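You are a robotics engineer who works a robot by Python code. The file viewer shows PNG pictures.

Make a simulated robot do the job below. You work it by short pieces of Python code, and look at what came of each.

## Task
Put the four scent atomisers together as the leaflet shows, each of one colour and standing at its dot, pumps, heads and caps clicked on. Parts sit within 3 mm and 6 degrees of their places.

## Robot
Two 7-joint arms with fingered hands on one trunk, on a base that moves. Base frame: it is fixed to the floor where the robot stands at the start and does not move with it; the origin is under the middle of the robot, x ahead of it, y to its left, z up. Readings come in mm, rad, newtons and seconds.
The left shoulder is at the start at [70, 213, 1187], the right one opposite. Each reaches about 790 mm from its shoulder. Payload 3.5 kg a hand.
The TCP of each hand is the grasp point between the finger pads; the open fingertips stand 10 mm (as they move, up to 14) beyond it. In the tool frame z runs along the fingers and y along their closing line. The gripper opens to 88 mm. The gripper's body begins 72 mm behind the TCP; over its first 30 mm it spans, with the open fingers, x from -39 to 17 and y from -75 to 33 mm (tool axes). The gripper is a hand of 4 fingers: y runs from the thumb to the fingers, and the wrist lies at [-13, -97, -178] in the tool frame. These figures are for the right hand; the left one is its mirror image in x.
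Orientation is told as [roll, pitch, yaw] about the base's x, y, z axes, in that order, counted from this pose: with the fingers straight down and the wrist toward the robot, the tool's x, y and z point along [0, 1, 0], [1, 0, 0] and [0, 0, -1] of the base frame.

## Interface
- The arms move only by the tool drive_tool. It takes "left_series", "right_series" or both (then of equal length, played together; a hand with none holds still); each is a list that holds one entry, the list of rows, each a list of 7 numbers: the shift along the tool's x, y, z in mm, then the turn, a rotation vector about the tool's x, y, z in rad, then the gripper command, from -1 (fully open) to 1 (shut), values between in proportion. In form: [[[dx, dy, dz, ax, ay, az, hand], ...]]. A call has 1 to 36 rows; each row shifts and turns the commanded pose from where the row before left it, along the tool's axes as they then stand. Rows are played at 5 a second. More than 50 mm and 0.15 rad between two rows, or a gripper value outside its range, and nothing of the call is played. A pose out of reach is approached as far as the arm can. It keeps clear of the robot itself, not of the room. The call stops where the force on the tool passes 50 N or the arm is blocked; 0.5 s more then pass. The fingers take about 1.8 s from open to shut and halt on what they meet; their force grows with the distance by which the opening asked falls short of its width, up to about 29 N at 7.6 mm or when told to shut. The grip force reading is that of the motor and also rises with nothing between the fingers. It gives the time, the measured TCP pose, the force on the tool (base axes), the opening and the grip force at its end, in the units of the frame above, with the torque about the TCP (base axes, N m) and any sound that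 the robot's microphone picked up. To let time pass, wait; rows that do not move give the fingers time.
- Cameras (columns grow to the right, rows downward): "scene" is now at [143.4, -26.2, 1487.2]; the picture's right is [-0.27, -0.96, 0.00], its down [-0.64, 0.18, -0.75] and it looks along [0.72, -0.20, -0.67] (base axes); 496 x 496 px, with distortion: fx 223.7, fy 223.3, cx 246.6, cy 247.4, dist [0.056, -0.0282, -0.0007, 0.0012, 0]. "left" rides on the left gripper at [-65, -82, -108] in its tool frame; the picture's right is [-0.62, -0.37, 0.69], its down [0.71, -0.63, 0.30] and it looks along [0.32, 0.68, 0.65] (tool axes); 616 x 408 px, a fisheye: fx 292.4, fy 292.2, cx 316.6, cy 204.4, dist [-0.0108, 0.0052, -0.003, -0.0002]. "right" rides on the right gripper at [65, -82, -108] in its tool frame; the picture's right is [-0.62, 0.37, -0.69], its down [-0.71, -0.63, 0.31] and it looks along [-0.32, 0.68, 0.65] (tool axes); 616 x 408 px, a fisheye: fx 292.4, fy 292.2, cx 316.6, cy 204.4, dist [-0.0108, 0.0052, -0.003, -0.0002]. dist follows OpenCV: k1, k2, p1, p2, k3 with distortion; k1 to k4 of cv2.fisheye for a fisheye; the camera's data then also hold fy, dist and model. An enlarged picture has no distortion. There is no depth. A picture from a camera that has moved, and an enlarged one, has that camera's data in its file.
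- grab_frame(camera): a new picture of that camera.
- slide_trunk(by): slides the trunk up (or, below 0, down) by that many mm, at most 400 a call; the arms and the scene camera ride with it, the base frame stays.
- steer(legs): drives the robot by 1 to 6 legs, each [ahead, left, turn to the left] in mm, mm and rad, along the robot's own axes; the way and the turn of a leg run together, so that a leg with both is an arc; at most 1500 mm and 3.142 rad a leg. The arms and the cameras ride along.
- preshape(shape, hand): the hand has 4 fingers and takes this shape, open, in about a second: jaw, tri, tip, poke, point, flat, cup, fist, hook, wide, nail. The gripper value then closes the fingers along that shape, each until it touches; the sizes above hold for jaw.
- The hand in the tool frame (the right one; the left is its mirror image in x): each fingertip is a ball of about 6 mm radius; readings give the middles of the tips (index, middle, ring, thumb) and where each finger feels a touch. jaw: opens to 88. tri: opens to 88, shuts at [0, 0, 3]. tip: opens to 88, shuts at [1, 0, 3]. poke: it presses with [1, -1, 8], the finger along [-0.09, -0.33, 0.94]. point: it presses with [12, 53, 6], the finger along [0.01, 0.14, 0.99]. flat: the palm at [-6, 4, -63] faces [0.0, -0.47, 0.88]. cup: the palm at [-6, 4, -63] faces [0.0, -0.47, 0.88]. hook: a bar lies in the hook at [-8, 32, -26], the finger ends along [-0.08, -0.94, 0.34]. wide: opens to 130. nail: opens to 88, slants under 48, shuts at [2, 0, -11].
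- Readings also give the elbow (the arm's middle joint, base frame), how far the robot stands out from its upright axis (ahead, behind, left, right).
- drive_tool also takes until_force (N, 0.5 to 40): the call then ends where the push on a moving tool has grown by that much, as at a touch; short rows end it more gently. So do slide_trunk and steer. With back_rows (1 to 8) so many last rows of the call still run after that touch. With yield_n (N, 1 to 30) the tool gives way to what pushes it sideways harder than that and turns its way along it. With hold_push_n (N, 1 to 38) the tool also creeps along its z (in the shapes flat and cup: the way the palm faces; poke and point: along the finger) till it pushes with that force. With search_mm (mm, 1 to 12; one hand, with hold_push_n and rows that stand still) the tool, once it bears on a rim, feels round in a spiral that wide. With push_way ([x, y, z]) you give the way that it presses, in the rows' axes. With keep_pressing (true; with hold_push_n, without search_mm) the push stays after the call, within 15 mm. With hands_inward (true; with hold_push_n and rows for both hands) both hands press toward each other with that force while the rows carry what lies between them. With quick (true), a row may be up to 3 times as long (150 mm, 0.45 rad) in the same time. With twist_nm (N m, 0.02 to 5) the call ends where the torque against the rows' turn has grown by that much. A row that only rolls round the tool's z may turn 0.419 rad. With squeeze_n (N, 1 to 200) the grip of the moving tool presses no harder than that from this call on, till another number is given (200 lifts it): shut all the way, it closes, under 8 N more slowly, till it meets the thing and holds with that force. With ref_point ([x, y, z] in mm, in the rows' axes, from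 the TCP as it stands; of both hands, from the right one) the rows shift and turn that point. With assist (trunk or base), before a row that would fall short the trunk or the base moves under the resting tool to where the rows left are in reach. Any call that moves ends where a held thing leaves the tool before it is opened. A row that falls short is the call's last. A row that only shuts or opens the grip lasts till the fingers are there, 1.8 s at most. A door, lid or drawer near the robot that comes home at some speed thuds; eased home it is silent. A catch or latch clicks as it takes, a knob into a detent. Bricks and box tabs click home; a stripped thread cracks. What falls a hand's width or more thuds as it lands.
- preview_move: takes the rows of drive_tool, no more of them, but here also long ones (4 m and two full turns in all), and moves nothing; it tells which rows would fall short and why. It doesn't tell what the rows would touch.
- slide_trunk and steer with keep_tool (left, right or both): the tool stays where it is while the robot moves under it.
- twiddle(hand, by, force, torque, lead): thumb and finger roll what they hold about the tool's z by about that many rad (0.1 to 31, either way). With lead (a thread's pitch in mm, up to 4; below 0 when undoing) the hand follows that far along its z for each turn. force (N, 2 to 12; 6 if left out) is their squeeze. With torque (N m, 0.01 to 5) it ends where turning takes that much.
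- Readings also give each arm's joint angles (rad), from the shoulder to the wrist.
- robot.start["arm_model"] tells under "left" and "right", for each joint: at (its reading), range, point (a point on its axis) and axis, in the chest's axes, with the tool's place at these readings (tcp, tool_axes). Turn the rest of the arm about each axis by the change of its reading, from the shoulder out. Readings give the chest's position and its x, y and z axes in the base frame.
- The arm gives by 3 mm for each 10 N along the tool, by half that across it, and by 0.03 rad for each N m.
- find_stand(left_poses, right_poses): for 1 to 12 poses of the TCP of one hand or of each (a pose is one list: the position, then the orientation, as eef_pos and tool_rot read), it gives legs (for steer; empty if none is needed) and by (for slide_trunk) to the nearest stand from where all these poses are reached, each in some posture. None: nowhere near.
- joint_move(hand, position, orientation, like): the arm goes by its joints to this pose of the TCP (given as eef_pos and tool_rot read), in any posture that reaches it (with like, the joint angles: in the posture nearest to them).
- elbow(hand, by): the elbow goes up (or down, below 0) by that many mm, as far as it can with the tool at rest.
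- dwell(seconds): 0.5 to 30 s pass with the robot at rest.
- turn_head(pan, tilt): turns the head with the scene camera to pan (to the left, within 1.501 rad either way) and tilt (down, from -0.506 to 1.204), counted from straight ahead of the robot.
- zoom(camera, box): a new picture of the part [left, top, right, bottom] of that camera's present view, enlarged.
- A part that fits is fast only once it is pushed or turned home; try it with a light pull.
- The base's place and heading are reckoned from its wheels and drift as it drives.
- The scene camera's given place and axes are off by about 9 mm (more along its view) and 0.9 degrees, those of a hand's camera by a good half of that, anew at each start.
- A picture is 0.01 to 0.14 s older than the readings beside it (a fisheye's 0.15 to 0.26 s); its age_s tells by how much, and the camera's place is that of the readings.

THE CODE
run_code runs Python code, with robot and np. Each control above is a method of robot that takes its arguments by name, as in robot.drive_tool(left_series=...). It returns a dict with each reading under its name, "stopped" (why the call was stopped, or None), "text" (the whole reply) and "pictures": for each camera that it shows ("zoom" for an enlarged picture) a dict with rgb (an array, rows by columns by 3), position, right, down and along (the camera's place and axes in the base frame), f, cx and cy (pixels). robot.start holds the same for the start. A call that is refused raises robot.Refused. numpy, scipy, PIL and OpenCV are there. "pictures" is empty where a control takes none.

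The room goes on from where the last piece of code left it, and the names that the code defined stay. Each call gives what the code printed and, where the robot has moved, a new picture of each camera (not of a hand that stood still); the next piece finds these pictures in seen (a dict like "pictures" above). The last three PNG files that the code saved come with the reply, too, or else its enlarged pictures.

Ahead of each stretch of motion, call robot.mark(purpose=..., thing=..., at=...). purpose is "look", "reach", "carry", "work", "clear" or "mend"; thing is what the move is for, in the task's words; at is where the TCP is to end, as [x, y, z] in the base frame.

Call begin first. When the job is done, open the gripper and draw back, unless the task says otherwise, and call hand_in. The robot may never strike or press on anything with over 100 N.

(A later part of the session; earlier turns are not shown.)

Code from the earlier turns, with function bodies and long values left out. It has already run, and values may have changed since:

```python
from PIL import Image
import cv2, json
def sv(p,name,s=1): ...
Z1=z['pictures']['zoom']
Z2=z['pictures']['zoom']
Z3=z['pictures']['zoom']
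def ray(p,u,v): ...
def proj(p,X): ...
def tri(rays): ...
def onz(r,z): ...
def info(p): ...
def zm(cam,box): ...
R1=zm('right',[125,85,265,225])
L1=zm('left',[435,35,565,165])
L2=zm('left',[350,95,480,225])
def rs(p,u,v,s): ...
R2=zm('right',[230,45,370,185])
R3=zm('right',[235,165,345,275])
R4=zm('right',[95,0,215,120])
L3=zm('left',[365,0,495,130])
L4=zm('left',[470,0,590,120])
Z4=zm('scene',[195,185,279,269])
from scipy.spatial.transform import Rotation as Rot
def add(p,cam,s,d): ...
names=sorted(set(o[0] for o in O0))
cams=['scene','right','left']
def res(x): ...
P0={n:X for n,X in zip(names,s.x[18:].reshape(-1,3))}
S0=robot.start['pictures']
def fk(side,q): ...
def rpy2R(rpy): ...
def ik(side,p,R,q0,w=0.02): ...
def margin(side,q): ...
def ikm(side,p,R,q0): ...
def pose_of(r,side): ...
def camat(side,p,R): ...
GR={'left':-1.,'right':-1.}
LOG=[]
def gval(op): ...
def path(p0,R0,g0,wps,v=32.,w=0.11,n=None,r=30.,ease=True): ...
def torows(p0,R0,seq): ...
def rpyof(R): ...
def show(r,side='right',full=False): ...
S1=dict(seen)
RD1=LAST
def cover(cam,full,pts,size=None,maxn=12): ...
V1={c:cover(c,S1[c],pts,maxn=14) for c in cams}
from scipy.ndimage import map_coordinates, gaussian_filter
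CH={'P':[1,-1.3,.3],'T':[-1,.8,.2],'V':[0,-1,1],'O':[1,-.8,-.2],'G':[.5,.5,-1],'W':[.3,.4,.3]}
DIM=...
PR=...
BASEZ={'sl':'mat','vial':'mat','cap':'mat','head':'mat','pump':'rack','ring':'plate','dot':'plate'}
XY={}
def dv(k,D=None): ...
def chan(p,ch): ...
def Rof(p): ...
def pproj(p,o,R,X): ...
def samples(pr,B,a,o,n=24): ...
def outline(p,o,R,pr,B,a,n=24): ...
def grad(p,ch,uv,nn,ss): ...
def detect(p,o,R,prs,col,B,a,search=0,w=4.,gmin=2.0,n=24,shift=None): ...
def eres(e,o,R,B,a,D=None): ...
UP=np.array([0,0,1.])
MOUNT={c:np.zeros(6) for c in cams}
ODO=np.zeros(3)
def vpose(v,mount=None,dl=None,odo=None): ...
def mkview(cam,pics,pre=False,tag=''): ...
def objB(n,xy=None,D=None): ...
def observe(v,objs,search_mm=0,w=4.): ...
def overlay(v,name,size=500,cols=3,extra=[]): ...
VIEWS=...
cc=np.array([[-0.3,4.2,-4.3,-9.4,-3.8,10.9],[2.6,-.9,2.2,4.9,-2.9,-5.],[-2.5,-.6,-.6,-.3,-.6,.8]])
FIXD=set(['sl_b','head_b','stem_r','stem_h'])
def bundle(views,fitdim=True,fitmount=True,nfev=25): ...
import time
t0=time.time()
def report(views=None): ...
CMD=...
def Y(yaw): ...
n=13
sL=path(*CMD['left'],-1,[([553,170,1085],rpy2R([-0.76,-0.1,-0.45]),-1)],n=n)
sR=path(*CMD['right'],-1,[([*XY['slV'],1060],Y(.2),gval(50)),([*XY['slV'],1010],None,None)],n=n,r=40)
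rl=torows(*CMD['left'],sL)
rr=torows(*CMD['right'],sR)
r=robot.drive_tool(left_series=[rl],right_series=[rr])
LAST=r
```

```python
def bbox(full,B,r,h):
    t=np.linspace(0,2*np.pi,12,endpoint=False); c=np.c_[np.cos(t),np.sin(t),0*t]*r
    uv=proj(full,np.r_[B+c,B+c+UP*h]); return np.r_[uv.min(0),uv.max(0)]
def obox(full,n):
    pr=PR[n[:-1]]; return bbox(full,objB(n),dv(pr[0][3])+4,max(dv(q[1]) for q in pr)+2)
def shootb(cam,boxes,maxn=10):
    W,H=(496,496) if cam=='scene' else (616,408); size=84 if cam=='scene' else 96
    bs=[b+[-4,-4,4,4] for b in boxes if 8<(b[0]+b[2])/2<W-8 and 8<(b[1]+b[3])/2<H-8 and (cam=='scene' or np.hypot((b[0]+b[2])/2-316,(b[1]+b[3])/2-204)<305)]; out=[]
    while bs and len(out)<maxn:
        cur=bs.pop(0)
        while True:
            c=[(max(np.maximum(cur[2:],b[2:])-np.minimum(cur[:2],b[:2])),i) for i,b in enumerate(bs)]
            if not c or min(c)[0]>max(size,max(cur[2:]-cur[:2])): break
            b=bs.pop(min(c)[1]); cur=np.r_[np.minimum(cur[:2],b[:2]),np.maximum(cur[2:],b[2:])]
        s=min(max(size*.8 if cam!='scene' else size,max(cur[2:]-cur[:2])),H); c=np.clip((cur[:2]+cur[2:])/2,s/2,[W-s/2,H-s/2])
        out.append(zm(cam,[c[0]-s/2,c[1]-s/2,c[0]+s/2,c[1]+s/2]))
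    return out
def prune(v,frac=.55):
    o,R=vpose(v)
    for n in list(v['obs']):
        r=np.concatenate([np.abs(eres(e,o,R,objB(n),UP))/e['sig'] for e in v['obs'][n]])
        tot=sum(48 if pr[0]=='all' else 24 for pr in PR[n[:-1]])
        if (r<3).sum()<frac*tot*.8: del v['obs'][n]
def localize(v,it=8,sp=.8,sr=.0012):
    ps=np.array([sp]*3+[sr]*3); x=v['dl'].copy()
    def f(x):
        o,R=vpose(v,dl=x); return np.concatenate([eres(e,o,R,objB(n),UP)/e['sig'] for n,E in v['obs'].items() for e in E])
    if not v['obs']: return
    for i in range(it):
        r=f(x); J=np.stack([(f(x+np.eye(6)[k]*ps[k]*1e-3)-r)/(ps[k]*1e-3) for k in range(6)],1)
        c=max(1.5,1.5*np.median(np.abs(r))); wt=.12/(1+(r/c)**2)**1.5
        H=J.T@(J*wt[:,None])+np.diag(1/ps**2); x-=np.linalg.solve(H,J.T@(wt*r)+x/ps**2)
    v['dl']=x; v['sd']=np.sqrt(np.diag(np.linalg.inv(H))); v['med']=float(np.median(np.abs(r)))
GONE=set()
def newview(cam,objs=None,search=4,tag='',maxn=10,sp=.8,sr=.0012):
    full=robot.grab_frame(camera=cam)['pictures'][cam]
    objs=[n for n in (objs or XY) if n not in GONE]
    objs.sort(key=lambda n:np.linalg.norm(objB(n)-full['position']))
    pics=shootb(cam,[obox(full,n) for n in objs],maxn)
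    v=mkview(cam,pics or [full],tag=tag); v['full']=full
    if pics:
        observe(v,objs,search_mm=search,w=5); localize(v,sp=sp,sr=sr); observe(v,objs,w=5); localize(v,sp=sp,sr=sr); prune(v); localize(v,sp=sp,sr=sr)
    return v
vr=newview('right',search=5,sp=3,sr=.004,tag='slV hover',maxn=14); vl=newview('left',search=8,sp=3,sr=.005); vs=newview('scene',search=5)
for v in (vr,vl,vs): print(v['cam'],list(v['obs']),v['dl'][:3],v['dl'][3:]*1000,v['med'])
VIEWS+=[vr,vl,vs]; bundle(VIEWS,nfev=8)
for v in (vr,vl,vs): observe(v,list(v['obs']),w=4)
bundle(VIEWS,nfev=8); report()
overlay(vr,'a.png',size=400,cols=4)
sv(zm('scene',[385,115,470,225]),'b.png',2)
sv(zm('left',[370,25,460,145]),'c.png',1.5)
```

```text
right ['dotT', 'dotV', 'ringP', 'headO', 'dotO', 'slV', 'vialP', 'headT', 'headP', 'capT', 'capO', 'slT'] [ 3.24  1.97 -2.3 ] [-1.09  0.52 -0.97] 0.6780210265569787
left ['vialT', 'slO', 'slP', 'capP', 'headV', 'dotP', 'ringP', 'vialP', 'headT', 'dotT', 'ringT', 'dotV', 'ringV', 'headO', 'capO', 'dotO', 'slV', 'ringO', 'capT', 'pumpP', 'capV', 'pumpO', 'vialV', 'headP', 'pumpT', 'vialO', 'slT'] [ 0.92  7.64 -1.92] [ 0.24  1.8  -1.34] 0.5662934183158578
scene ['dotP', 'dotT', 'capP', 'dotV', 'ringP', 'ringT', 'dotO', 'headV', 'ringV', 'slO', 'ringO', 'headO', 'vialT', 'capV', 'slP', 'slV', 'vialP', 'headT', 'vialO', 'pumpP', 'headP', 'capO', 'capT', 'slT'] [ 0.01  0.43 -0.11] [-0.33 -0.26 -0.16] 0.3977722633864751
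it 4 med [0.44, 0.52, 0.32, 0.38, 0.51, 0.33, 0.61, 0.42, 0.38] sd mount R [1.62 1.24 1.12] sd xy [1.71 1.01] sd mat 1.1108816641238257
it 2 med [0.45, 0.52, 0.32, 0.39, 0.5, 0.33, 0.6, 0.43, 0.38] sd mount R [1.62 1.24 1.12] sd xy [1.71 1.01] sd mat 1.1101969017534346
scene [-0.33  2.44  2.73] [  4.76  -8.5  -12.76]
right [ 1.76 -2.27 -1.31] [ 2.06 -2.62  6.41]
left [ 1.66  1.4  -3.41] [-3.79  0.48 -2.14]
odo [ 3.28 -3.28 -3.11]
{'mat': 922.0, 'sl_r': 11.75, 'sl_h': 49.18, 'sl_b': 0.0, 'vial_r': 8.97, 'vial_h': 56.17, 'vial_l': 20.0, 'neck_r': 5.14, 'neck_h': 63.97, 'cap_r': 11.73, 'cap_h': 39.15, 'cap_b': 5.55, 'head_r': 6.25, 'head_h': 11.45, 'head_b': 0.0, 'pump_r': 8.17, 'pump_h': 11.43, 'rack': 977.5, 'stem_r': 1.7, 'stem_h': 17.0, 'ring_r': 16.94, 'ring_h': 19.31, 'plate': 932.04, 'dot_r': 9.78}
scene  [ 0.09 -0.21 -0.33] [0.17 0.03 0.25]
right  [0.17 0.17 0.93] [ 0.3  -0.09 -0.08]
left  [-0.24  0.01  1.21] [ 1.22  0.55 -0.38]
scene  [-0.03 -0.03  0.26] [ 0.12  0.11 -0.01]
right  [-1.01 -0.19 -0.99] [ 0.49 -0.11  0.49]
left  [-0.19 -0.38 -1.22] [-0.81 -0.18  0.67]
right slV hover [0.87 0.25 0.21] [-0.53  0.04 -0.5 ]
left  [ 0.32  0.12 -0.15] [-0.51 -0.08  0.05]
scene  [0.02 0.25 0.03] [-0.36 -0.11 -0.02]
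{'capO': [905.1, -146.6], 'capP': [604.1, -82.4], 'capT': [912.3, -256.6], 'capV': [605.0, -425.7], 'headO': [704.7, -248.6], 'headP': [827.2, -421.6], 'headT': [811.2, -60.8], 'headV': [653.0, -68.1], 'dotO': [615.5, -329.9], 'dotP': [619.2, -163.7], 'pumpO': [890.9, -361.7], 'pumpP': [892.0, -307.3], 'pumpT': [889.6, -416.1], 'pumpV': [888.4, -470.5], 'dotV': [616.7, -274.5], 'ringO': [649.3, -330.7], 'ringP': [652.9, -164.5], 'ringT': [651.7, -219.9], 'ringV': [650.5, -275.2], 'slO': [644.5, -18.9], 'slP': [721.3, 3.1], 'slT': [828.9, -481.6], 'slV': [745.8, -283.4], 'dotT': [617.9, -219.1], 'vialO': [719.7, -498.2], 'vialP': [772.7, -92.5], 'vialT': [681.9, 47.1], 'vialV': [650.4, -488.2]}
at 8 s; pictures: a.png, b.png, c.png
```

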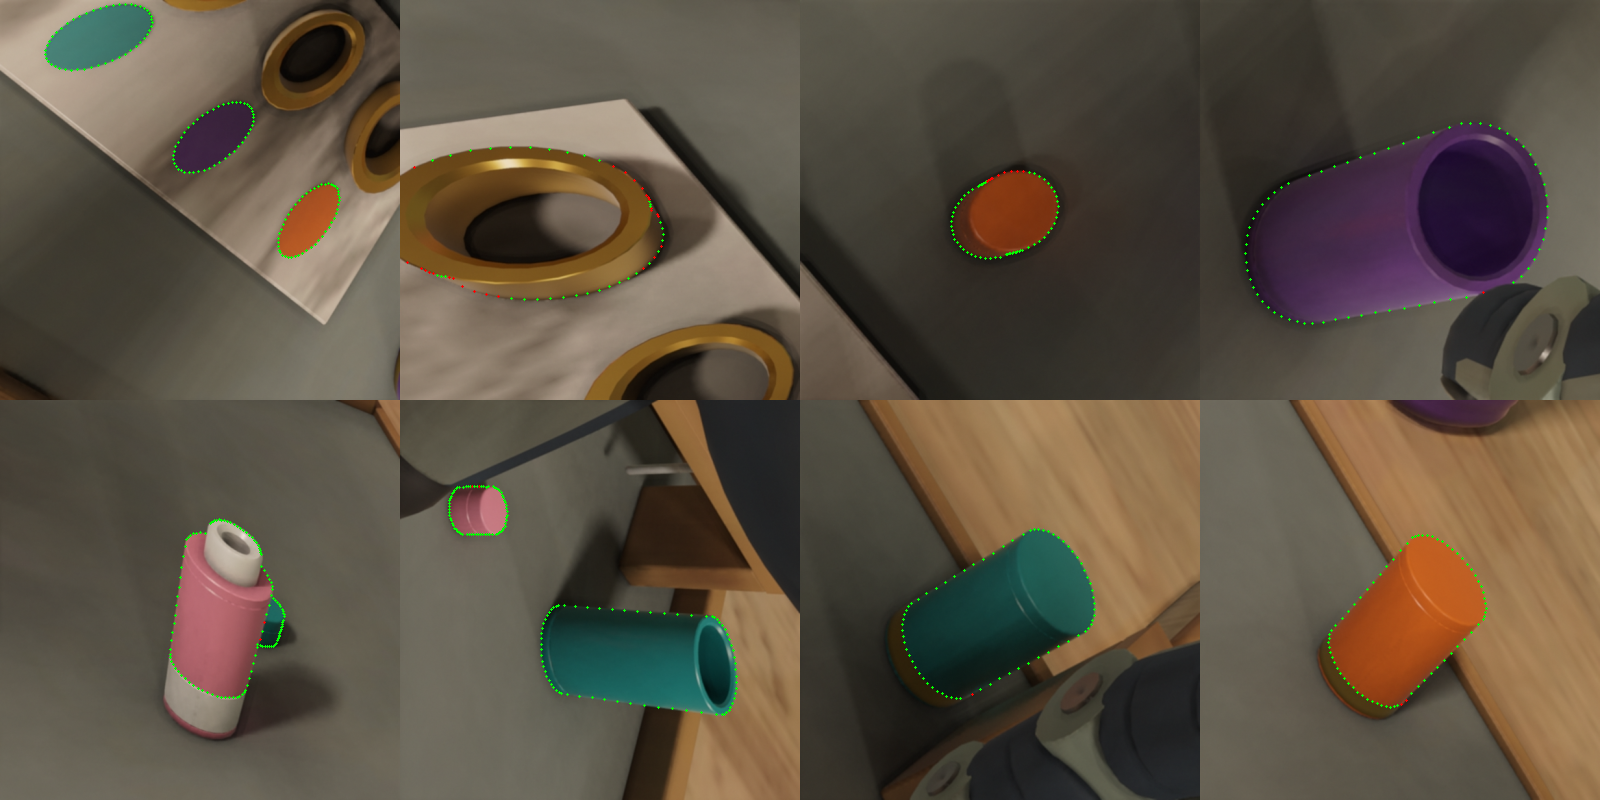

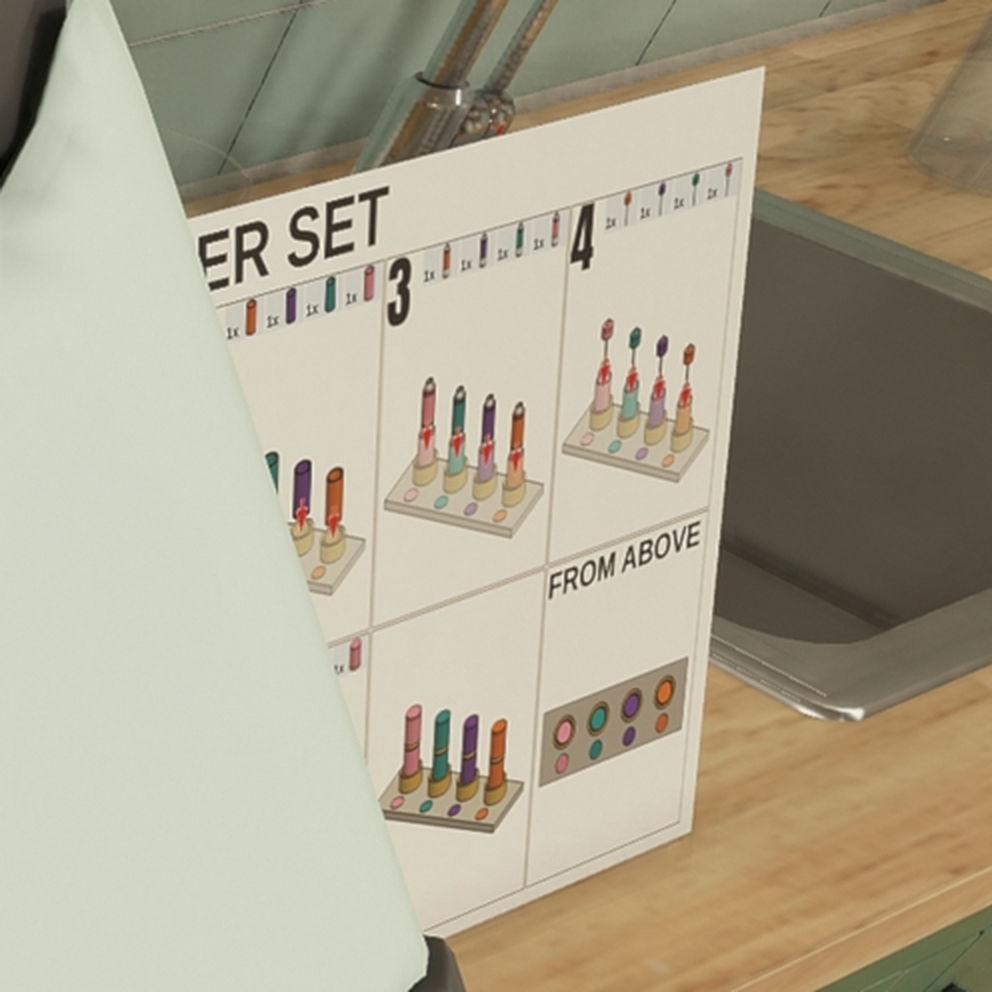

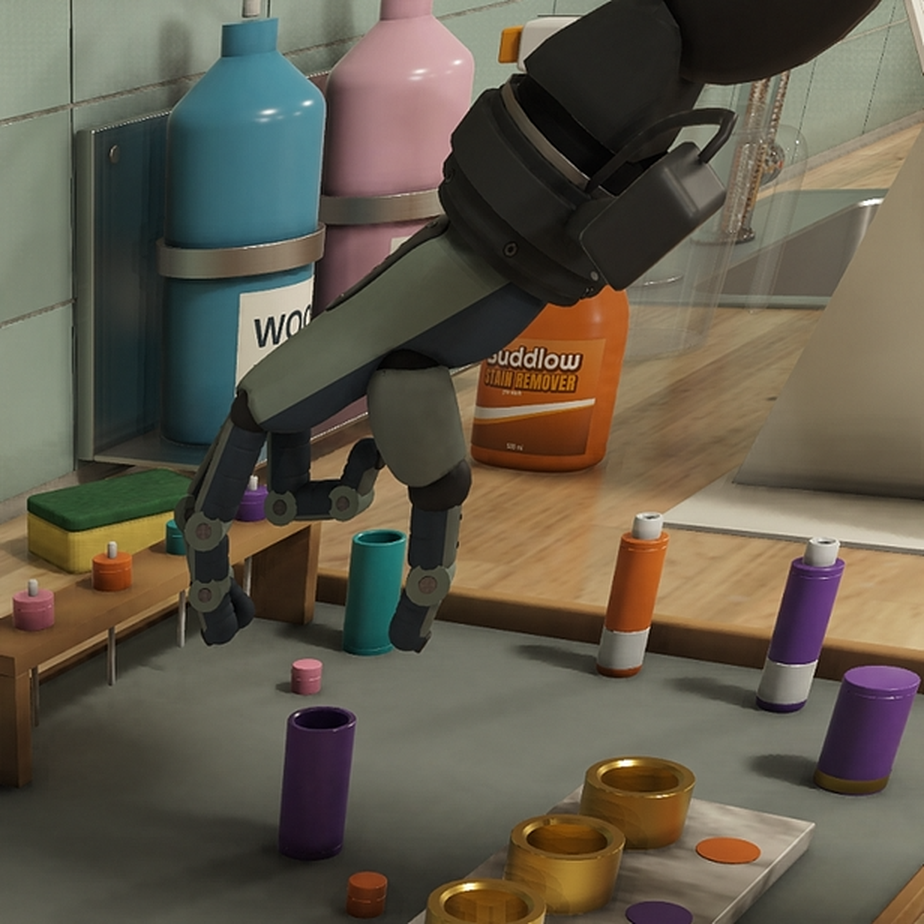

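```python
TN=np.array([65,-82,-108.])
An=[]
for rd,c in [(robot.start,S0['right']),(RD1,S1['right']),(LAST,vr['full'])]:
    p,R=pose_of(rd,'right'); An.append(Rof(c).T@R); print(R.T@(c['position']-p))
AN=Rot.from_matrix(np.array(An)).mean().as_matrix(); print(AN.round(4).tolist())
def toolpose(v):
    Rt=Rot.from_rotvec(v['dl'][3:]).as_matrix()@v['R']@AN
    return v['o']+v['dl'][:3]-v['R']@AN@TN, Rt
pt,Rt=toolpose(vr); print(pt,rpyof(Rt)*1000)
def drawballs(p,v,pts,name,s=1.5,r=6):
    o,R=vpose(v); im=cv2.resize(p['rgb'],None,fx=s,fy=s,interpolation=cv2.INTER_CUBIC)
    for X in pts:
        w=(X-o)/np.linalg.norm(X-o); e1=np.cross(w,UP); e1/=np.linalg.norm(e1); e2=np.cross(w,e1); t=np.linspace(0,2*np.pi,40)
        uv,_=pproj(p,o,R,X+r*(np.cos(t)[:,None]*e1+np.sin(t)[:,None]*e2))
        for x,y in uv: cv2.circle(im,(int(round((x+.5)*s-.5)),int(round((y+.5)*s-.5))),1,(0,255,0),-1)
    Image.fromarray((255*(im/255.)**.7).astype(np.uint8)).save(name)
tips=[pt+Rt@np.array(t) for t in LAST['right_fingertips']]
drawballs(zm('right',[235,185,375,325]),vr,tips,'a.png')
drawballs(zm('left',[375,70,430,125]),vl,tips,'b.png')
drawballs(zm('scene',[200,215,260,275]),vs,tips,'c.png',2)
```

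```text
[  64.03  -81.33 -106.58]
[  65.75  -81.04 -107.85]
[  65.07  -81.24 -107.89]
[[-0.619, 0.3695, -0.693], [-0.7154, -0.6294, 0.3034], [-0.3241, 0.6836, 0.6539]]
[ 749.64 -284.48 1009.67] [ -3.38  -1.89 197.78]
at 8 s; pictures: a.png, b.png, c.png
```

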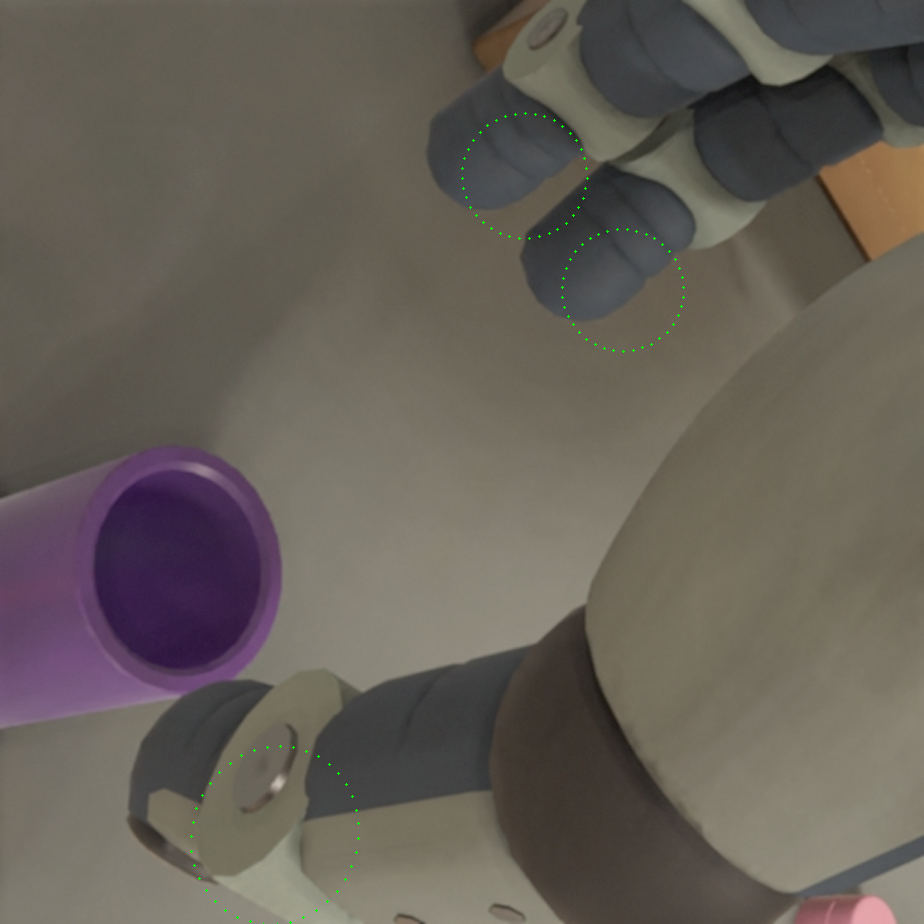

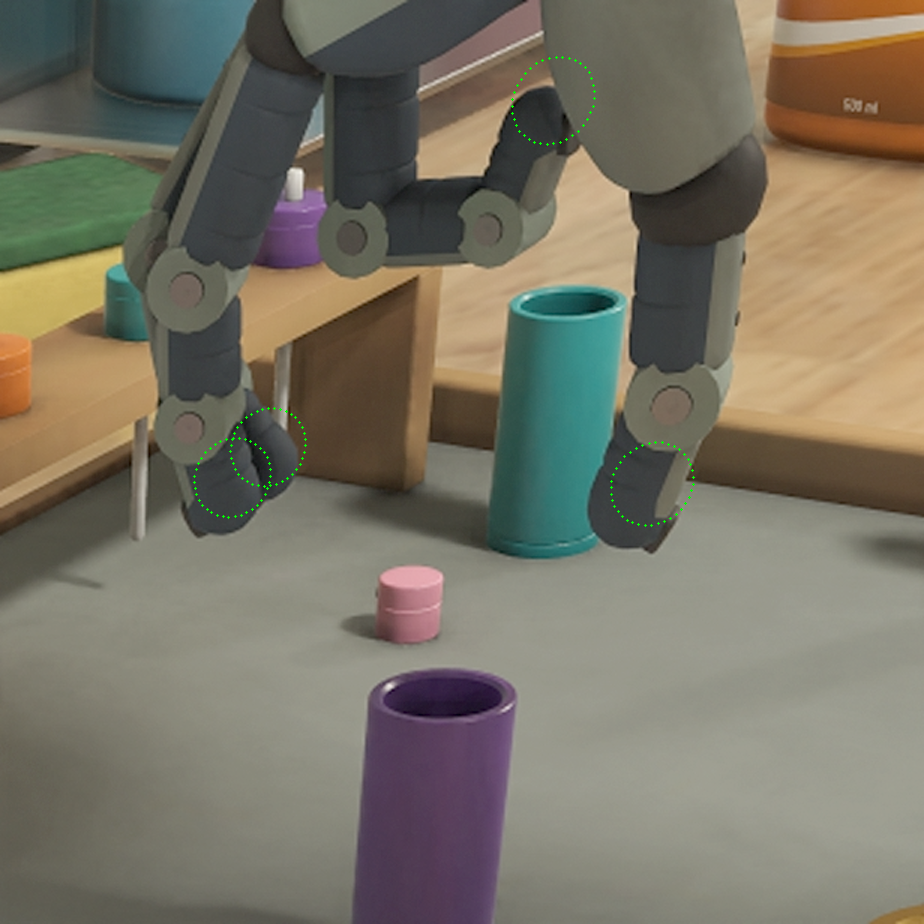

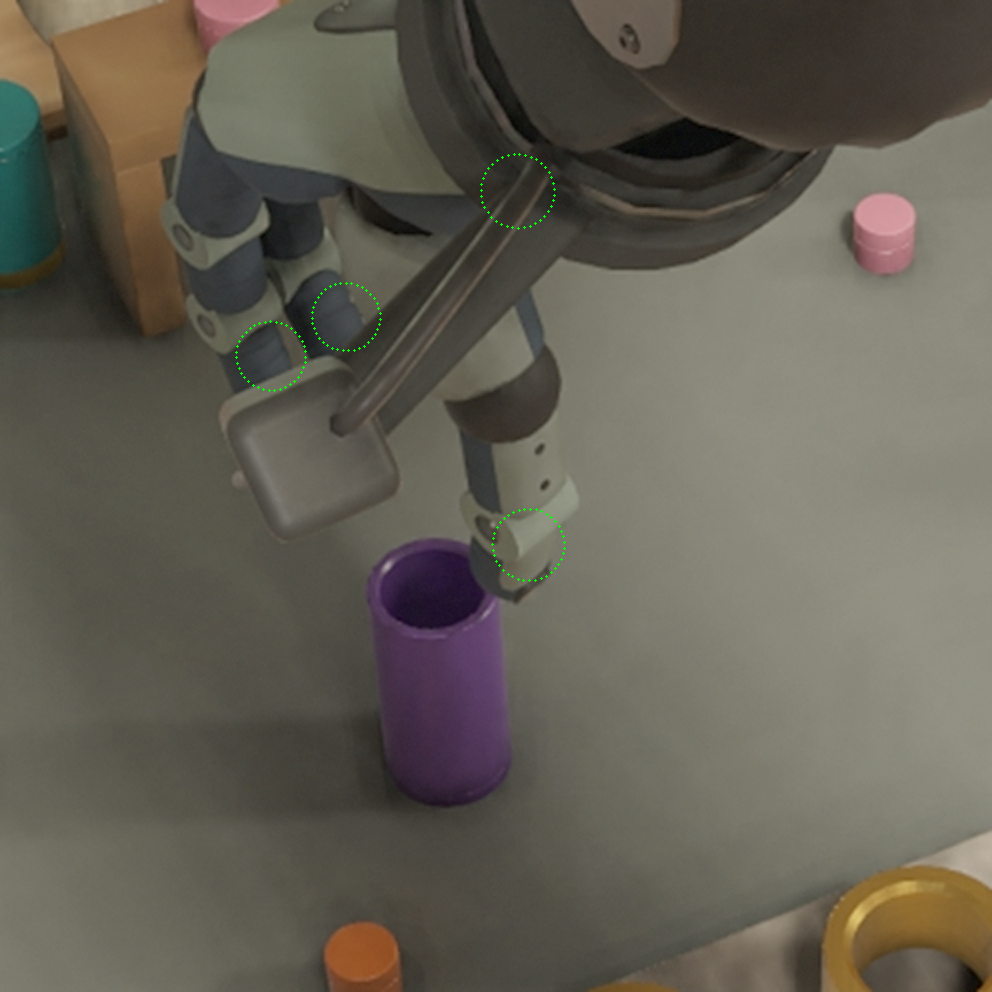

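```python
def vray(v,p,u,w,s=1):
    o,R=vpose(v); u=(u+.5)/s-.5; w=(w+.5)/s-.5
    d=R@np.array([(u-p['cx'])/p['f'],(w-p['cy'])/p['f'],1]); return o,d/np.linalg.norm(d)
pa=zm('right',[235,185,375,325]); pb=zm('left',[375,70,430,125])
for k,(ua,ub) in enumerate([((487,151),(224,497)),((580,262),(262,463)),((217,775),(627,508))]):
    X,e=tri([vray(vr,pa,*ua,1.5),vray(vl,pb,*ub,1.5)]); t=np.array(LAST['right_fingertips'][[0,1,3][k]])
    print(X,np.array(e),'tool',Rt.T@(X-pt),'diff',Rt.T@(X-pt)-t)
```

```text
[ 778.35 -266.   1004.3 ] [0.17 0.17] tool [12.5  31.77  5.38] diff [ 4.   -0.13  1.68]
[ 780.14 -280.45 1005.  ] [0.01 0.01] tool [-2.02 30.69  4.73] diff [ 5.28 -1.01  0.83]
[ 718.42 -285.43 1004.62] [0.3 0.3] tool [  5.22 -30.81   4.97] diff [5.32 1.69 2.17]
at 8 s; pictures: 099_zoom.png, 100_zoom.png
```

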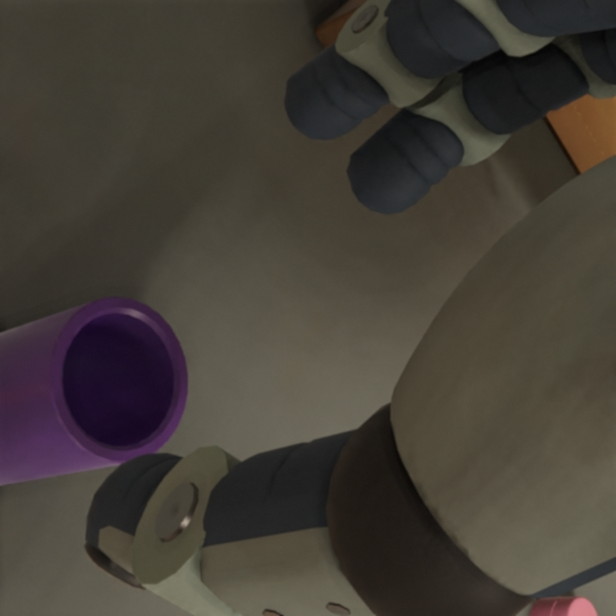

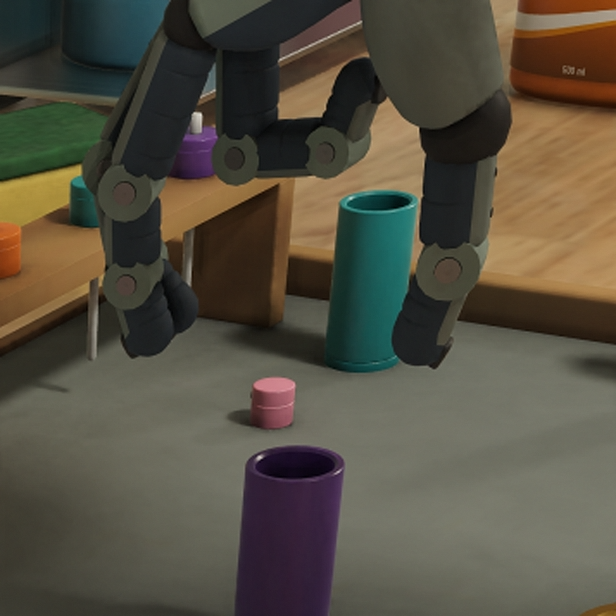

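```python
o,R=vpose(vr); CT=R.T@(pt+Rt@np.array([5.0,0.3,1.4])-o); print(CT)
def heres(m): return (Rot.from_rotvec(m[3:]).as_matrix().T@(-AN@TN-m[:3])-CT)/0.25
def bundle(views,fitdim=True,nfev=8,quiet=False):
    objs=sorted(set(n for v in views for n in v['obs'])); dk=[k for k in DIM if k not in FIXD] if fitdim else []
    x0=np.r_[np.concatenate([MOUNT[c] for c in cams]),ODO,np.concatenate([v['dl'] for v in views]),[DIM[k] for k in dk],np.concatenate([XY[n] for n in objs])]
    iv=21; idm=iv+6*len(views); io=idm+len(dk); N=len(x0)
    ps=np.r_[[5,5,7,.009,.009,.009],[3,3,3,.005,.005,.005]*2,[8,8,.01],[.9,.9,.9,.0012,.0012,.0012]*len(views),[5.]*len(dk),[50.]*(2*len(objs))]
    pm=x0.copy(); pm[:idm]=0
    def blocks(x,vi):
        v=views[vi]; D=dict(DIM); D.update(zip(dk,x[idm:io])); ci=cams.index(v['cam'])
        o,R=vpose(v,x[6*ci:6*ci+6],x[iv+6*vi:iv+6*vi+6],x[18:21]); out=[];oi=[]
        for n,E in v['obs'].items():
            j=objs.index(n); B=objB(n,x[io+2*j:io+2*j+2],D)
            for e in E: out.append(eres(e,o,R,B,UP,D)/e['sig']); oi+=[j]*len(e['d'])
        return np.concatenate(out),np.array(oi)
    x=x0.copy(); st=np.where(ps<.1,1e-6,1e-3)
    for it in range(nfev):
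        H=np.diag(1/ps**2); g=(x-pm)/ps**2; allr=[]
        r=heres(x[6:12]); J=np.stack([(heres(x[6:12]+np.eye(6)[k]*st[6+k])-r)/st[6+k] for k in range(6)],1); H[6:12,6:12]+=J.T@J; g[6:12]+=J.T@r
        for vi,v in enumerate(views):
            if not v['obs']: continue
            r,oi=blocks(x,vi); ci=cams.index(v['cam']); J=np.zeros((len(r),N)); allr.append(r)
            for k in list(range(6*ci,6*ci+6))+([18,19,20] if v['pre'] else [])+list(range(iv+6*vi,iv+6*vi+6))+list(range(idm,io)):
                y=x.copy(); y[k]+=st[k]; J[:,k]=(blocks(y,vi)[0]-r)/st[k]
            for a_ in (0,1):
                y=x.copy(); y[io+a_::2]+=1e-3; J[np.arange(len(r)),io+2*oi+a_]=(blocks(y,vi)[0]-r)/1e-3
            c=max(1.5,1.5*np.median(np.abs(r))); wt=0.12/(1+(r/c)**2)**1.5
            H+=J.T@(J*wt[:,None]); g+=J.T@(wt*r)
        dx=-np.linalg.solve(H,g); x+=dx
        if np.abs(dx/st).max()<15: break
    for i,c in enumerate(cams): MOUNT[c]=x[6*i:6*i+6]
    ODO[:]=x[18:21]
    for vi,v in enumerate(views): v['dl']=x[iv+6*vi:iv+6*vi+6]
    DIM.update(zip(dk,map(float,x[idm:io])))
    for j,n in enumerate(objs): XY[n]=x[io+2*j:io+2*j+2]
    if not quiet: print('it',it,'med',[round(float(np.median(np.abs(r))),2) for r in allr])
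bundle(VIEWS); report()
def toolpose(v):
    o,R=vpose(v); Rt=Rot.from_rotvec(v['dl'][3:]).as_matrix()@v['R']@AN
    return o+R@CT,Rt
pt,Rt=toolpose(vr); print(pt,rpyof(Rt)*1000)
```

```text
[ -9.52  26.86 148.54]
it 2 med [0.44, 0.53, 0.32, 0.38, 0.5, 0.33, 0.59, 0.43, 0.38]
scene [2.65 0.45 0.97] [  4.8   -7.64 -11.9 ]
right [ 5.62  0.91 -0.84] [ 1.12 -2.12  7.11]
left [ 2.11 -1.06 -4.87] [-3.18  1.05 -1.39]
odo [ 2.2  -2.66 -3.11]
{'mat': 921.72, 'sl_r': 11.81, 'sl_h': 49.45, 'sl_b': 0.0, 'vial_r': 9.02, 'vial_h': 56.46, 'vial_l': 20.12, 'neck_r': 5.16, 'neck_h': 64.34, 'cap_r': 11.79, 'cap_h': 39.37, 'cap_b': 5.6, 'head_r': 6.28, 'head_h': 11.52, 'head_b': 0.0, 'pump_r': 8.21, 'pump_h': 11.47, 'rack': 977.53, 'stem_r': 1.7, 'stem_h': 17.0, 'ring_r': 17.03, 'ring_h': 19.44, 'plate': 931.81, 'dot_r': 9.84}
scene  [-0.02 -0.1  -0.31] [0.12 0.03 0.28]
right  [0.39 0.61 1.37] [ 0.48 -0.12  0.01]
left  [-0.34 -0.54  1.89] [ 1.2   0.34 -0.54]
scene  [ 0.   -0.15  0.28] [ 0.15  0.12 -0.01]
right  [-0.95  0.13 -0.57] [ 0.67 -0.23  0.56]
left  [-0.45 -1.08 -0.55] [-0.81 -0.46  0.58]
right slV hover [ 0.68  1.19 -0.42] [-0.39  0.14 -0.43]
left  [ 0.66 -0.16 -1.66] [-0.24  0.42 -0.12]
scene  [0.04 0.15 0.02] [-0.36 -0.15 -0.  ]
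{'capO': [907.0, -150.3], 'capP': [604.5, -85.4], 'capT': [914.1, -260.9], 'capV': [605.0, -430.5], 'headO': [705.5, -252.5], 'headP': [828.3, -426.6], 'headT': [812.7, -63.9], 'headV': [653.7, -71.1], 'dotO': [615.6, -334.2], 'dotP': [619.6, -167.1], 'pumpO': [892.5, -366.5], 'pumpP': [893.7, -311.8], 'pumpT': [891.1, -421.1], 'pumpV': [889.8, -475.8], 'dotV': [616.9, -278.5], 'ringO': [649.6, -335.0], 'ringP': [653.4, -167.9], 'ringT': [652.2, -223.6], 'ringV': [650.9, -279.2], 'slO': [645.2, -21.6], 'slP': [722.4, 0.4], 'slT': [830.0, -487.0], 'slV': [746.7, -287.6], 'dotT': [618.2, -222.8], 'vialO': [720.2, -503.5], 'vialP': [773.9, -95.7], 'vialT': [682.8, 44.7], 'vialV': [650.6, -493.3]}
[ 749.4  -283.47 1009.03] [ -3.22  -1.82 197.85]
at 8 s; pictures: none, as the robot has not moved
```

```python
OFF=[pt-CMD['right'][0],Rt@CMD['right'][1].T]
def setoff(v):
    pt,Rt=toolpose(v); OFF[0]=pt-CMD['right'][0]; OFF[1]=Rt@CMD['right'][1].T; return pt,Rt
def here(): return CMD['right'][0]+OFF[0], OFF[1]@CMD['right'][1]
def tocmd(wps): return [(np.array(p,float)-OFF[0],None if R is None else OFF[1].T@R,None if g is None else (1. if g=='shut' else gval(g))) for p,R,g in wps]
def plan(wps,**kw): return path(*CMD['right'],GR['right'],tocmd(wps),**kw)
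def play(seq,quiet=False,**kw):
    global LAST
    rows=torows(*CMD['right'],seq)
    r=robot.drive_tool(right_series=[rows],**kw); LAST=r; LOG.append(r['text'])
    GR['right']=seq[-1][2]
    if r['stopped'] or kw.get('hold_push_n') or kw.get('yield_n'): CMD['right']=(pose_of(r,'right')[0],seq[-1][1])
    else: CMD['right']=seq[-1][:2]
    if not quiet: brief(r)
    return r
SKIP=('left_','left ','trunk','robot x','stands','chest','head pan','right_elbow','right_shape','right joints')
def brief(r): print(' | '.join(l.replace('right_','') for l in r['text'].split('\n') if not l.startswith(SKIP)))
def go(wps,kw={},**pk): return play(plan(wps,**pk),**kw)
def check(wps,**pk):
    t=robot.preview_move(right_series=[torows(*CMD['right'],plan(wps,**pk))])['text']; return t.split('\nright fingertips')[0]
def look(objs=None,tag='',maxn=8,search=3,keep=True):
    v=newview('right',objs,search=search,tag=tag,maxn=maxn,sp=1.2,sr=.0015); pt,Rt=setoff(v)
    if keep: VIEWS.append(v)
    print('view',list(v['obs']),'med %.2f'%v.get('med',-1),'dl',v['dl'][:3],v['dl'][3:]*1000,'sd',v.get('sd',np.zeros(6))[:3],'\n  tool',pt,rpyof(Rt)*1000,'off',OFF[0]); return v
robot.mark(purpose='reach',thing='purple sleeve',at=[747,-288,964])
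g=np.r_[XY['slV'],964]-Y(.2)@[.3,.6,0]
go([(g+[0,0,20],Y(.2),42),(g,None,36)],v=20)
v=look(tag='slV grasp'); pt,Rt=toolpose(v); print('sleeve in tool',Rt.T@(np.r_[XY['slV'],pt[2]]-pt))
overlay(v,'a.png',size=400,cols=4)
```

```text
time: 9.6 | eef_pos: [745.4, -287.7, 963.8] | tool_rot: [0.0, 0.005, 0.204] | ft_force: [0.7, 0.9, 0.7] | moment: [0.02, -0.03, 0.0] | opening: 33.9 | grasp_force: 0.0 | fingertips: [[6.7, 24.7, 4.7], [-7.6, 23.6, 2.4], [-20.9, -6.3, -47.5], [0.7, -23.6, 3.0]] | joint angles: [2.405, -0.155, -0.236, 1.955, -0.389, 0.178, -0.127]
view ['ringT', 'dotT', 'dotV', 'headO', 'ringO', 'dotO', 'slV', 'headP', 'capT', 'capO', 'slT'] med 0.70 dl [-1.9  -0.95  2.27] [-0.09  0.59  0.22] sd [0.05 0.05 0.06] 
  tool [ 744.18 -288.37  966.  ] [  0.19   5.64 202.5 ] off [-2.75  0.58  1.03]
sleeve in tool [ 0.25  2.59 -0.01]
at 10 s; pictures: scene, right, a.png
```

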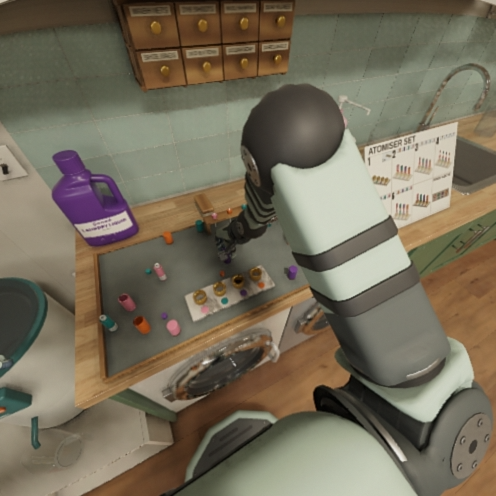

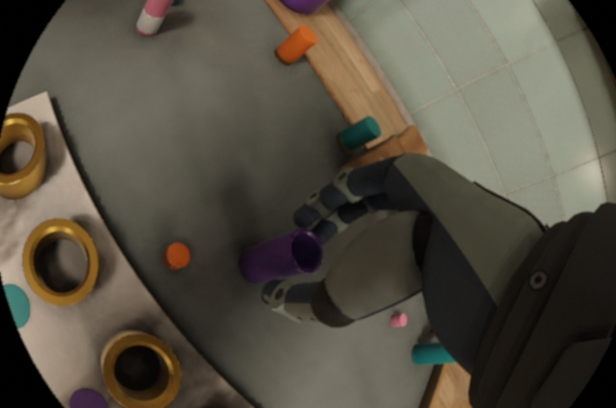

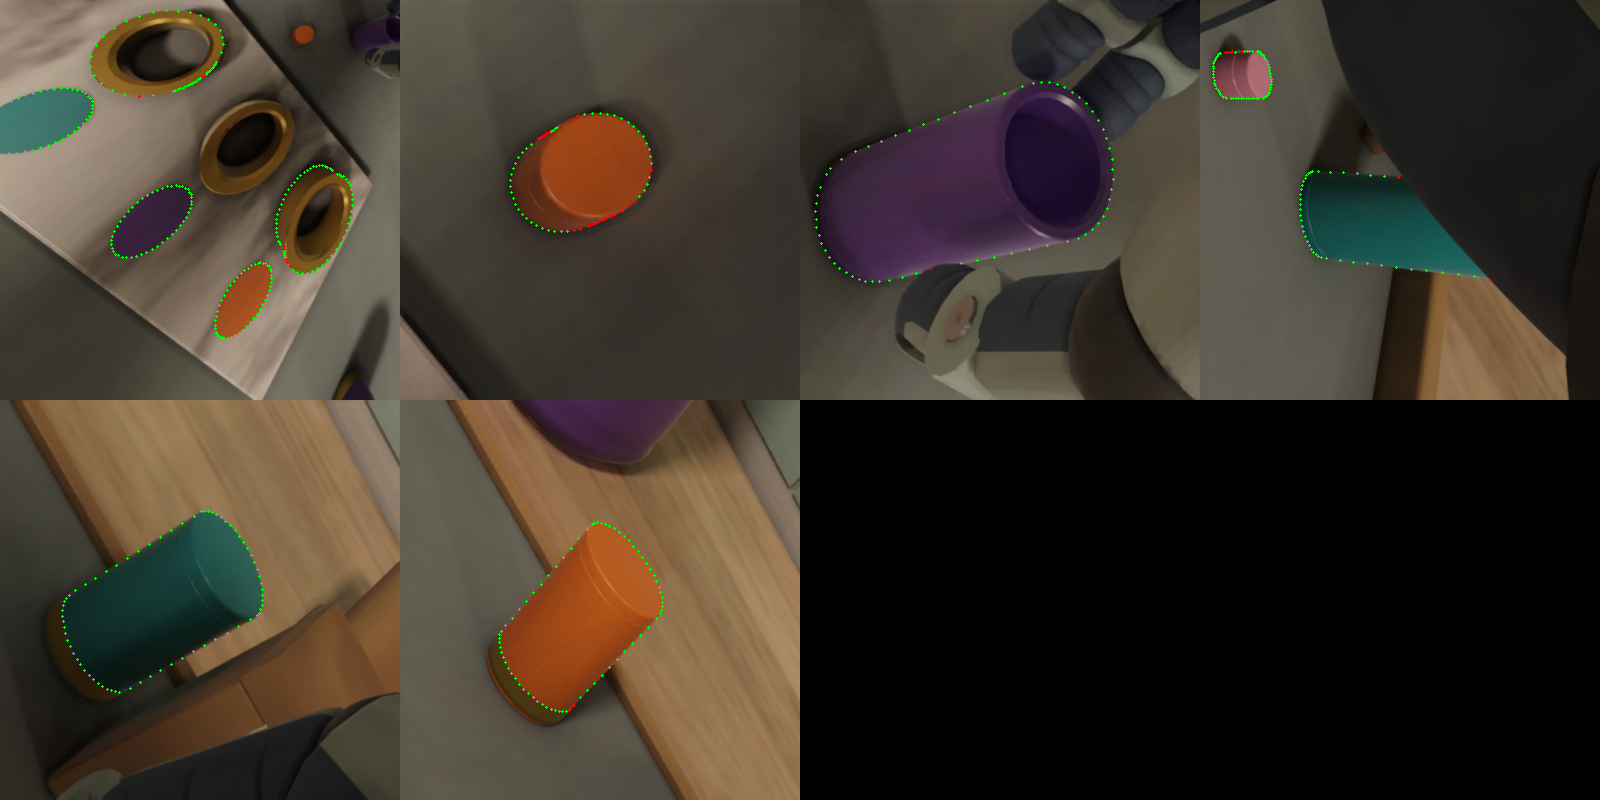

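```python
p0,R0=here(); g=np.r_[XY['slV'],965]-R0@[.3,.6,0]
seq=plan([(g,R0,32)],n=1); seq.append((seq[-1][0],seq[-1][1],1.))
r=play(seq,squeeze_n=10)
GONE.add('slV')
v=look(tag='slV held')
def fitpart(vs,typ,col,B,a,prs=None,search=3,sB=(3,3,1.),sa=.08,w=5,its=3,verbose=True):
    """fit base point B and axis a of a part to the pictures of several views"""
    prs=prs or PR[typ]; x=np.zeros(5); e1=np.cross([0,1,0],a); e1/=np.linalg.norm(e1); e2=np.cross(a,e1); ps=np.array(list(sB)+[sa,sa])
    def un(x): aa=a+x[3]*e1+x[4]*e2; return B+x[:3],aa/np.linalg.norm(aa)
    for k in range(its):
        Bc,ac=un(x); E=[]
        for v,p in vs:
            o,R=vpose(v); sc=p['f']/max(((Bc-o)@R)[2],1)
            e,_=detect(p,o,R,prs,col,Bc,ac,search=search*sc if k==0 else 0,w=max(w,(.9 if k<its-1 else .5)*sc),n=32); E+=[(q,o,R) for q in e]
        def f(x): Bc,ac=un(x); return np.concatenate([eres(e,o,R,Bc,ac)/e['sig'] for e,o,R in E])
        for i in range(10):
            r=f(x); J=np.stack([(f(x+np.eye(5)[j]*ps[j]*1e-4)-r)/(ps[j]*1e-4) for j in range(5)],1)
            c=max(1.5,1.5*np.median(np.abs(r))); wt=.12/(1+(r/c)**2)**1.5
            H=J.T@(J*wt[:,None])+np.diag(1/ps**2); x-=np.linalg.solve(H,J.T@(wt*r)+x/ps**2)
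    Bc,ac=un(x); sd=np.sqrt(np.diag(np.linalg.inv(H))); ims=[]
    for v,p in vs:
        k=600/p['rgb'].shape[1]; im=(255*(cv2.resize(p['rgb'],(600,600),interpolation=cv2.INTER_CUBIC)/255.)**.75).astype(np.uint8)
        for e,o,R in E:
            if e['pic'] is p:
                for (u,w_),ri in zip(e['uv'],np.abs(eres(e,o,R,Bc,ac))/e['sig']): cv2.circle(im,(int(round((u+.5)*k-.5)),int(round((w_+.5)*k-.5))),1,(0,255,0) if ri<3 else (255,0,0),-1)
        ims.append(im)
    global FITIM; FITIM=np.hstack(ims)
    if verbose: print('fit',typ+col,'B',Bc,'tilt mrad',ac[:2]*1000,'sd',sd[:3],sd[3:]*1000,'med %.2f'%np.median(np.abs(r)),'n',len(r),'inl',int((np.abs(r)<3).sum()))
    return Bc,ac
def partpic(v,B,r,h):
    b=bbox(v['full'],B,r+4,h+2)+[-5,-5,5,5]; cam=v['cam']; W,H=(496,496) if cam=='scene' else (616,408)
    s=max(60,max(b[2:]-b[:2])); c=np.clip((b[:2]+b[2:])/2,s/2,[W-s/2,H-s/2]); return zm(cam,[c[0]-s/2,c[1]-s/2,c[0]+s/2,c[1]+s/2])
def leftview():
    v=newview('left',[n for n in XY if n not in ('slT','vialO','vialV','pumpV','pumpT','headP')],search=2,maxn=5); return v
vl=leftview(); print(vl['dl'],vl['med'],len(vl['obs']))
B=objB('slV')
B,a=fitpart([(v,partpic(v,B,12,50)),(vl,partpic(vl,B,12,50))],'sl','V',B,UP)
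Image.fromarray(FITIM).save('a.png')
pt,Rt=toolpose(v); print('in tool',Rt.T@(B-pt),Rt.T@a*1000)
B1,a1=fitpart([(v,partpic(v,B,12,50))],'sl','V',objB('slV'),UP)
```

```text
time: 11.1 | eef_pos: [747.3, -287.2, 964.1] | tool_rot: [0.0, 0.005, 0.204] | ft_force: [0.3, 0.0, 0.7] | moment: [-0.03, 0.03, 0.03] | opening: 18.4 | grasp_force: 5.6 | fingertips: [[8.2, 14.8, 3.8], [-7.6, 14.4, 3.3], [-20.9, -6.2, -48.3], [0.5, -14.9, 1.5]] | touch: [[5.5, 11.8, 3.7], [-4.9, 12.1, 2.8], -, [-0.8, -10.7, 2.7]] | joint angles: [2.403, -0.155, -0.234, 1.95, -0.387, 0.176, -0.124]
view ['ringT', 'dotT', 'dotV', 'headO', 'ringO', 'dotO', 'headP', 'capT', 'capO', 'slT'] med 0.66 dl [-0.14 -1.38  0.54] [-2.58 -0.22 -1.21] sd [0.06 0.05 0.07] 
  tool [ 746.4  -287.63  964.4 ] [ -0.45   4.36 202.67] off [-2.49  0.96  0.43]
[ 0.27 -1.4  -0.88  0.   -0.    0.  ] 0.42792018162050205 21
fit slV B [ 746.9  -288.    921.77] tilt mrad [10.14 13.22] sd [0.07 0.05 0.11] [2.82 1.79] med 0.46 n 152 inl 151
in tool [-0.44  0.6  42.63] [  10.47    8.24 -999.91]
fit slV B [ 746.6  -287.92  922.4 ] tilt mrad [ 1.67 16.44] sd [0.17 0.09 0.4 ] [6.7  2.74] med 0.47 n 82 inl 81
at 11 s; pictures: scene, right, a.png
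```

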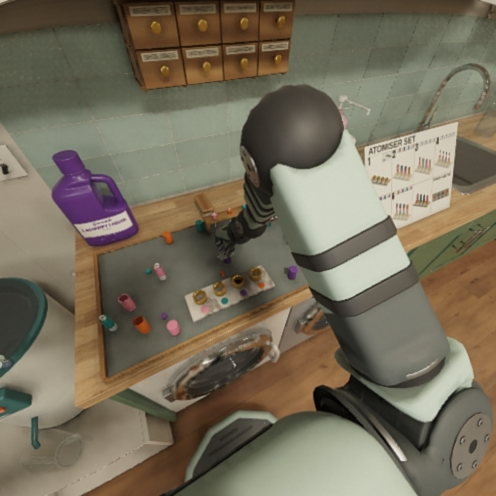

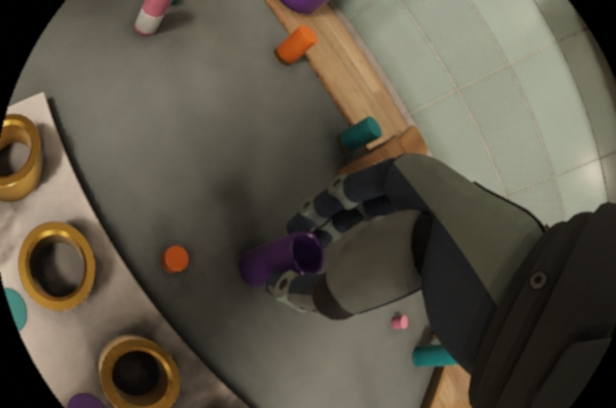

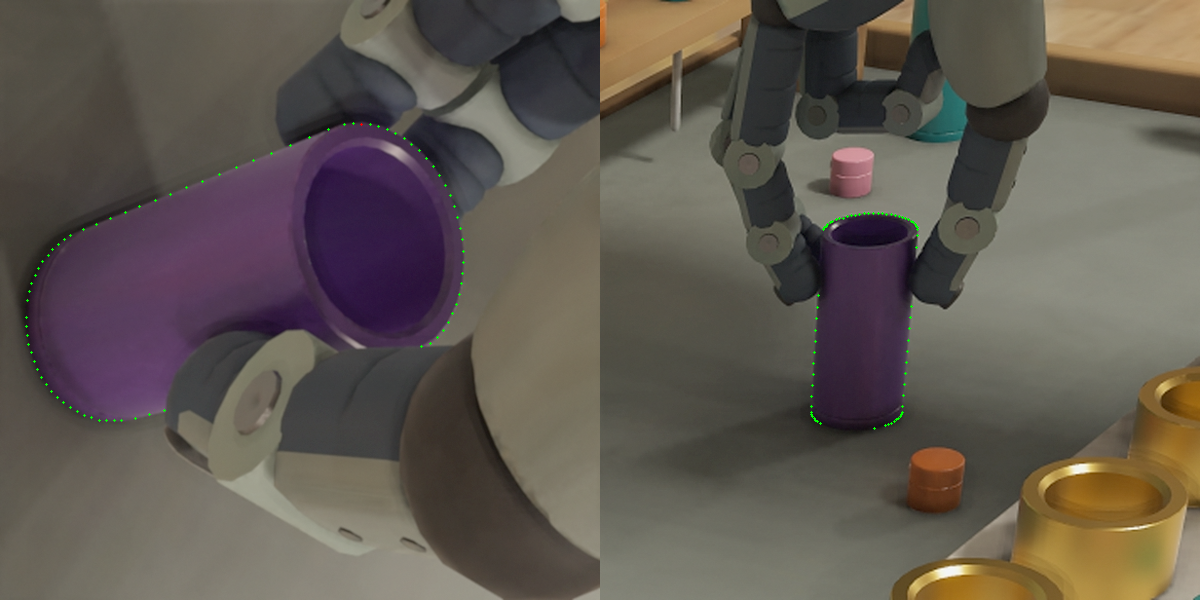

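```python
HELD=dict(B=Rt.T@(B-pt),a=Rt.T@a)
def toolfor(Bw,yaw,level=True):
    """tool pose that puts the held part's base at Bw with its axis upright"""
    R=Y(yaw)
    if level:
        aw=R@HELD['a']; R=Rot.from_rotvec(np.cross(aw,UP)).as_matrix()@R
    return np.array(Bw,float)-R@HELD['B'],R
robot.mark(purpose='carry',thing='purple sleeve',at=[651,-279,974])
p0,R0=here(); p1,R1_=toolfor([*XY['ringV'],957],.2)
wp=[(p0+[0,0,55],None,None),(p1+[0,0,20],R1_,None),(p1,None,None)]
print(check(wp,v=25,r=25)); go(wp,v=25,r=25)
def heldfit(typ,col,r,h,left=True,prs=None,h0=0,**kw):
    global v,vl
    pt,Rt=toolpose(v); B=pt+Rt@HELD['B']; a=Rt@HELD['a']; vs=[(v,partpic(v,B+UP*h0,r,h))]
    if left: vl=leftview(); vs.append((vl,partpic(vl,B+UP*h0,r,h)))
    B,a=fitpart(vs,typ,col,B,a,prs=prs,**kw); Image.fromarray(FITIM).save('a.png')
    HELD['B']=Rt.T@(B-pt); HELD['a']=Rt.T@a; print('in tool',HELD['B'],HELD['a'][:2]*1000); return B,a
v=look(tag='slV over ring'); B,a=heldfit('sl','V',12,50); print('to ring',XY['ringV']-B[:2])
overlay(v,'b.png',size=400,cols=4)
```

```text
every row is in reach
time: 13.4 | eef_pos: [650.4, -278.9, 999.7] | tool_rot: [0.011, -0.007, 0.202] | ft_force: [0.5, -0.1, -0.1] | moment: [-0.03, -0.01, 0.01] | opening: 18.0 | grasp_force: 9.7 | fingertips: [[8.6, 13.3, 3.2], [-7.7, 13.6, 2.3], [-21.2, -4.0, -53.8], [0.5, -14.9, 1.5]] | touch: [[7.3, 11.4, 2.4], [-6.2, 11.0, 3.0], -, [-0.1, -11.5, 2.0]] | joint angles: [2.683, -0.201, -0.236, 2.363, -0.452, 0.291, -0.22]
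view ['dotT', 'dotV', 'dotP', 'dotO', 'ringO', 'headO'] med 1.00 dl [ 0.1  -2.17  1.61] [-0.67  0.77 -1.04] sd [0.15 0.18 0.1 ] 
  tool [ 650.2  -281.08 1000.91] [  8.63  -8.   201.62] off [-2.23 -0.71  1.71]
fit slV B [ 652.22 -282.68  958.62] tilt mrad [17.11 39.49] sd [0.06 0.06 0.1 ] [2.69 2.14] med 0.70 n 168 inl 154
in tool [-2.34  1.32 42.29] [43.88 32.66]
to ring [-1.35  3.46]
at 13 s; pictures: scene, right, a.png, b.png
```

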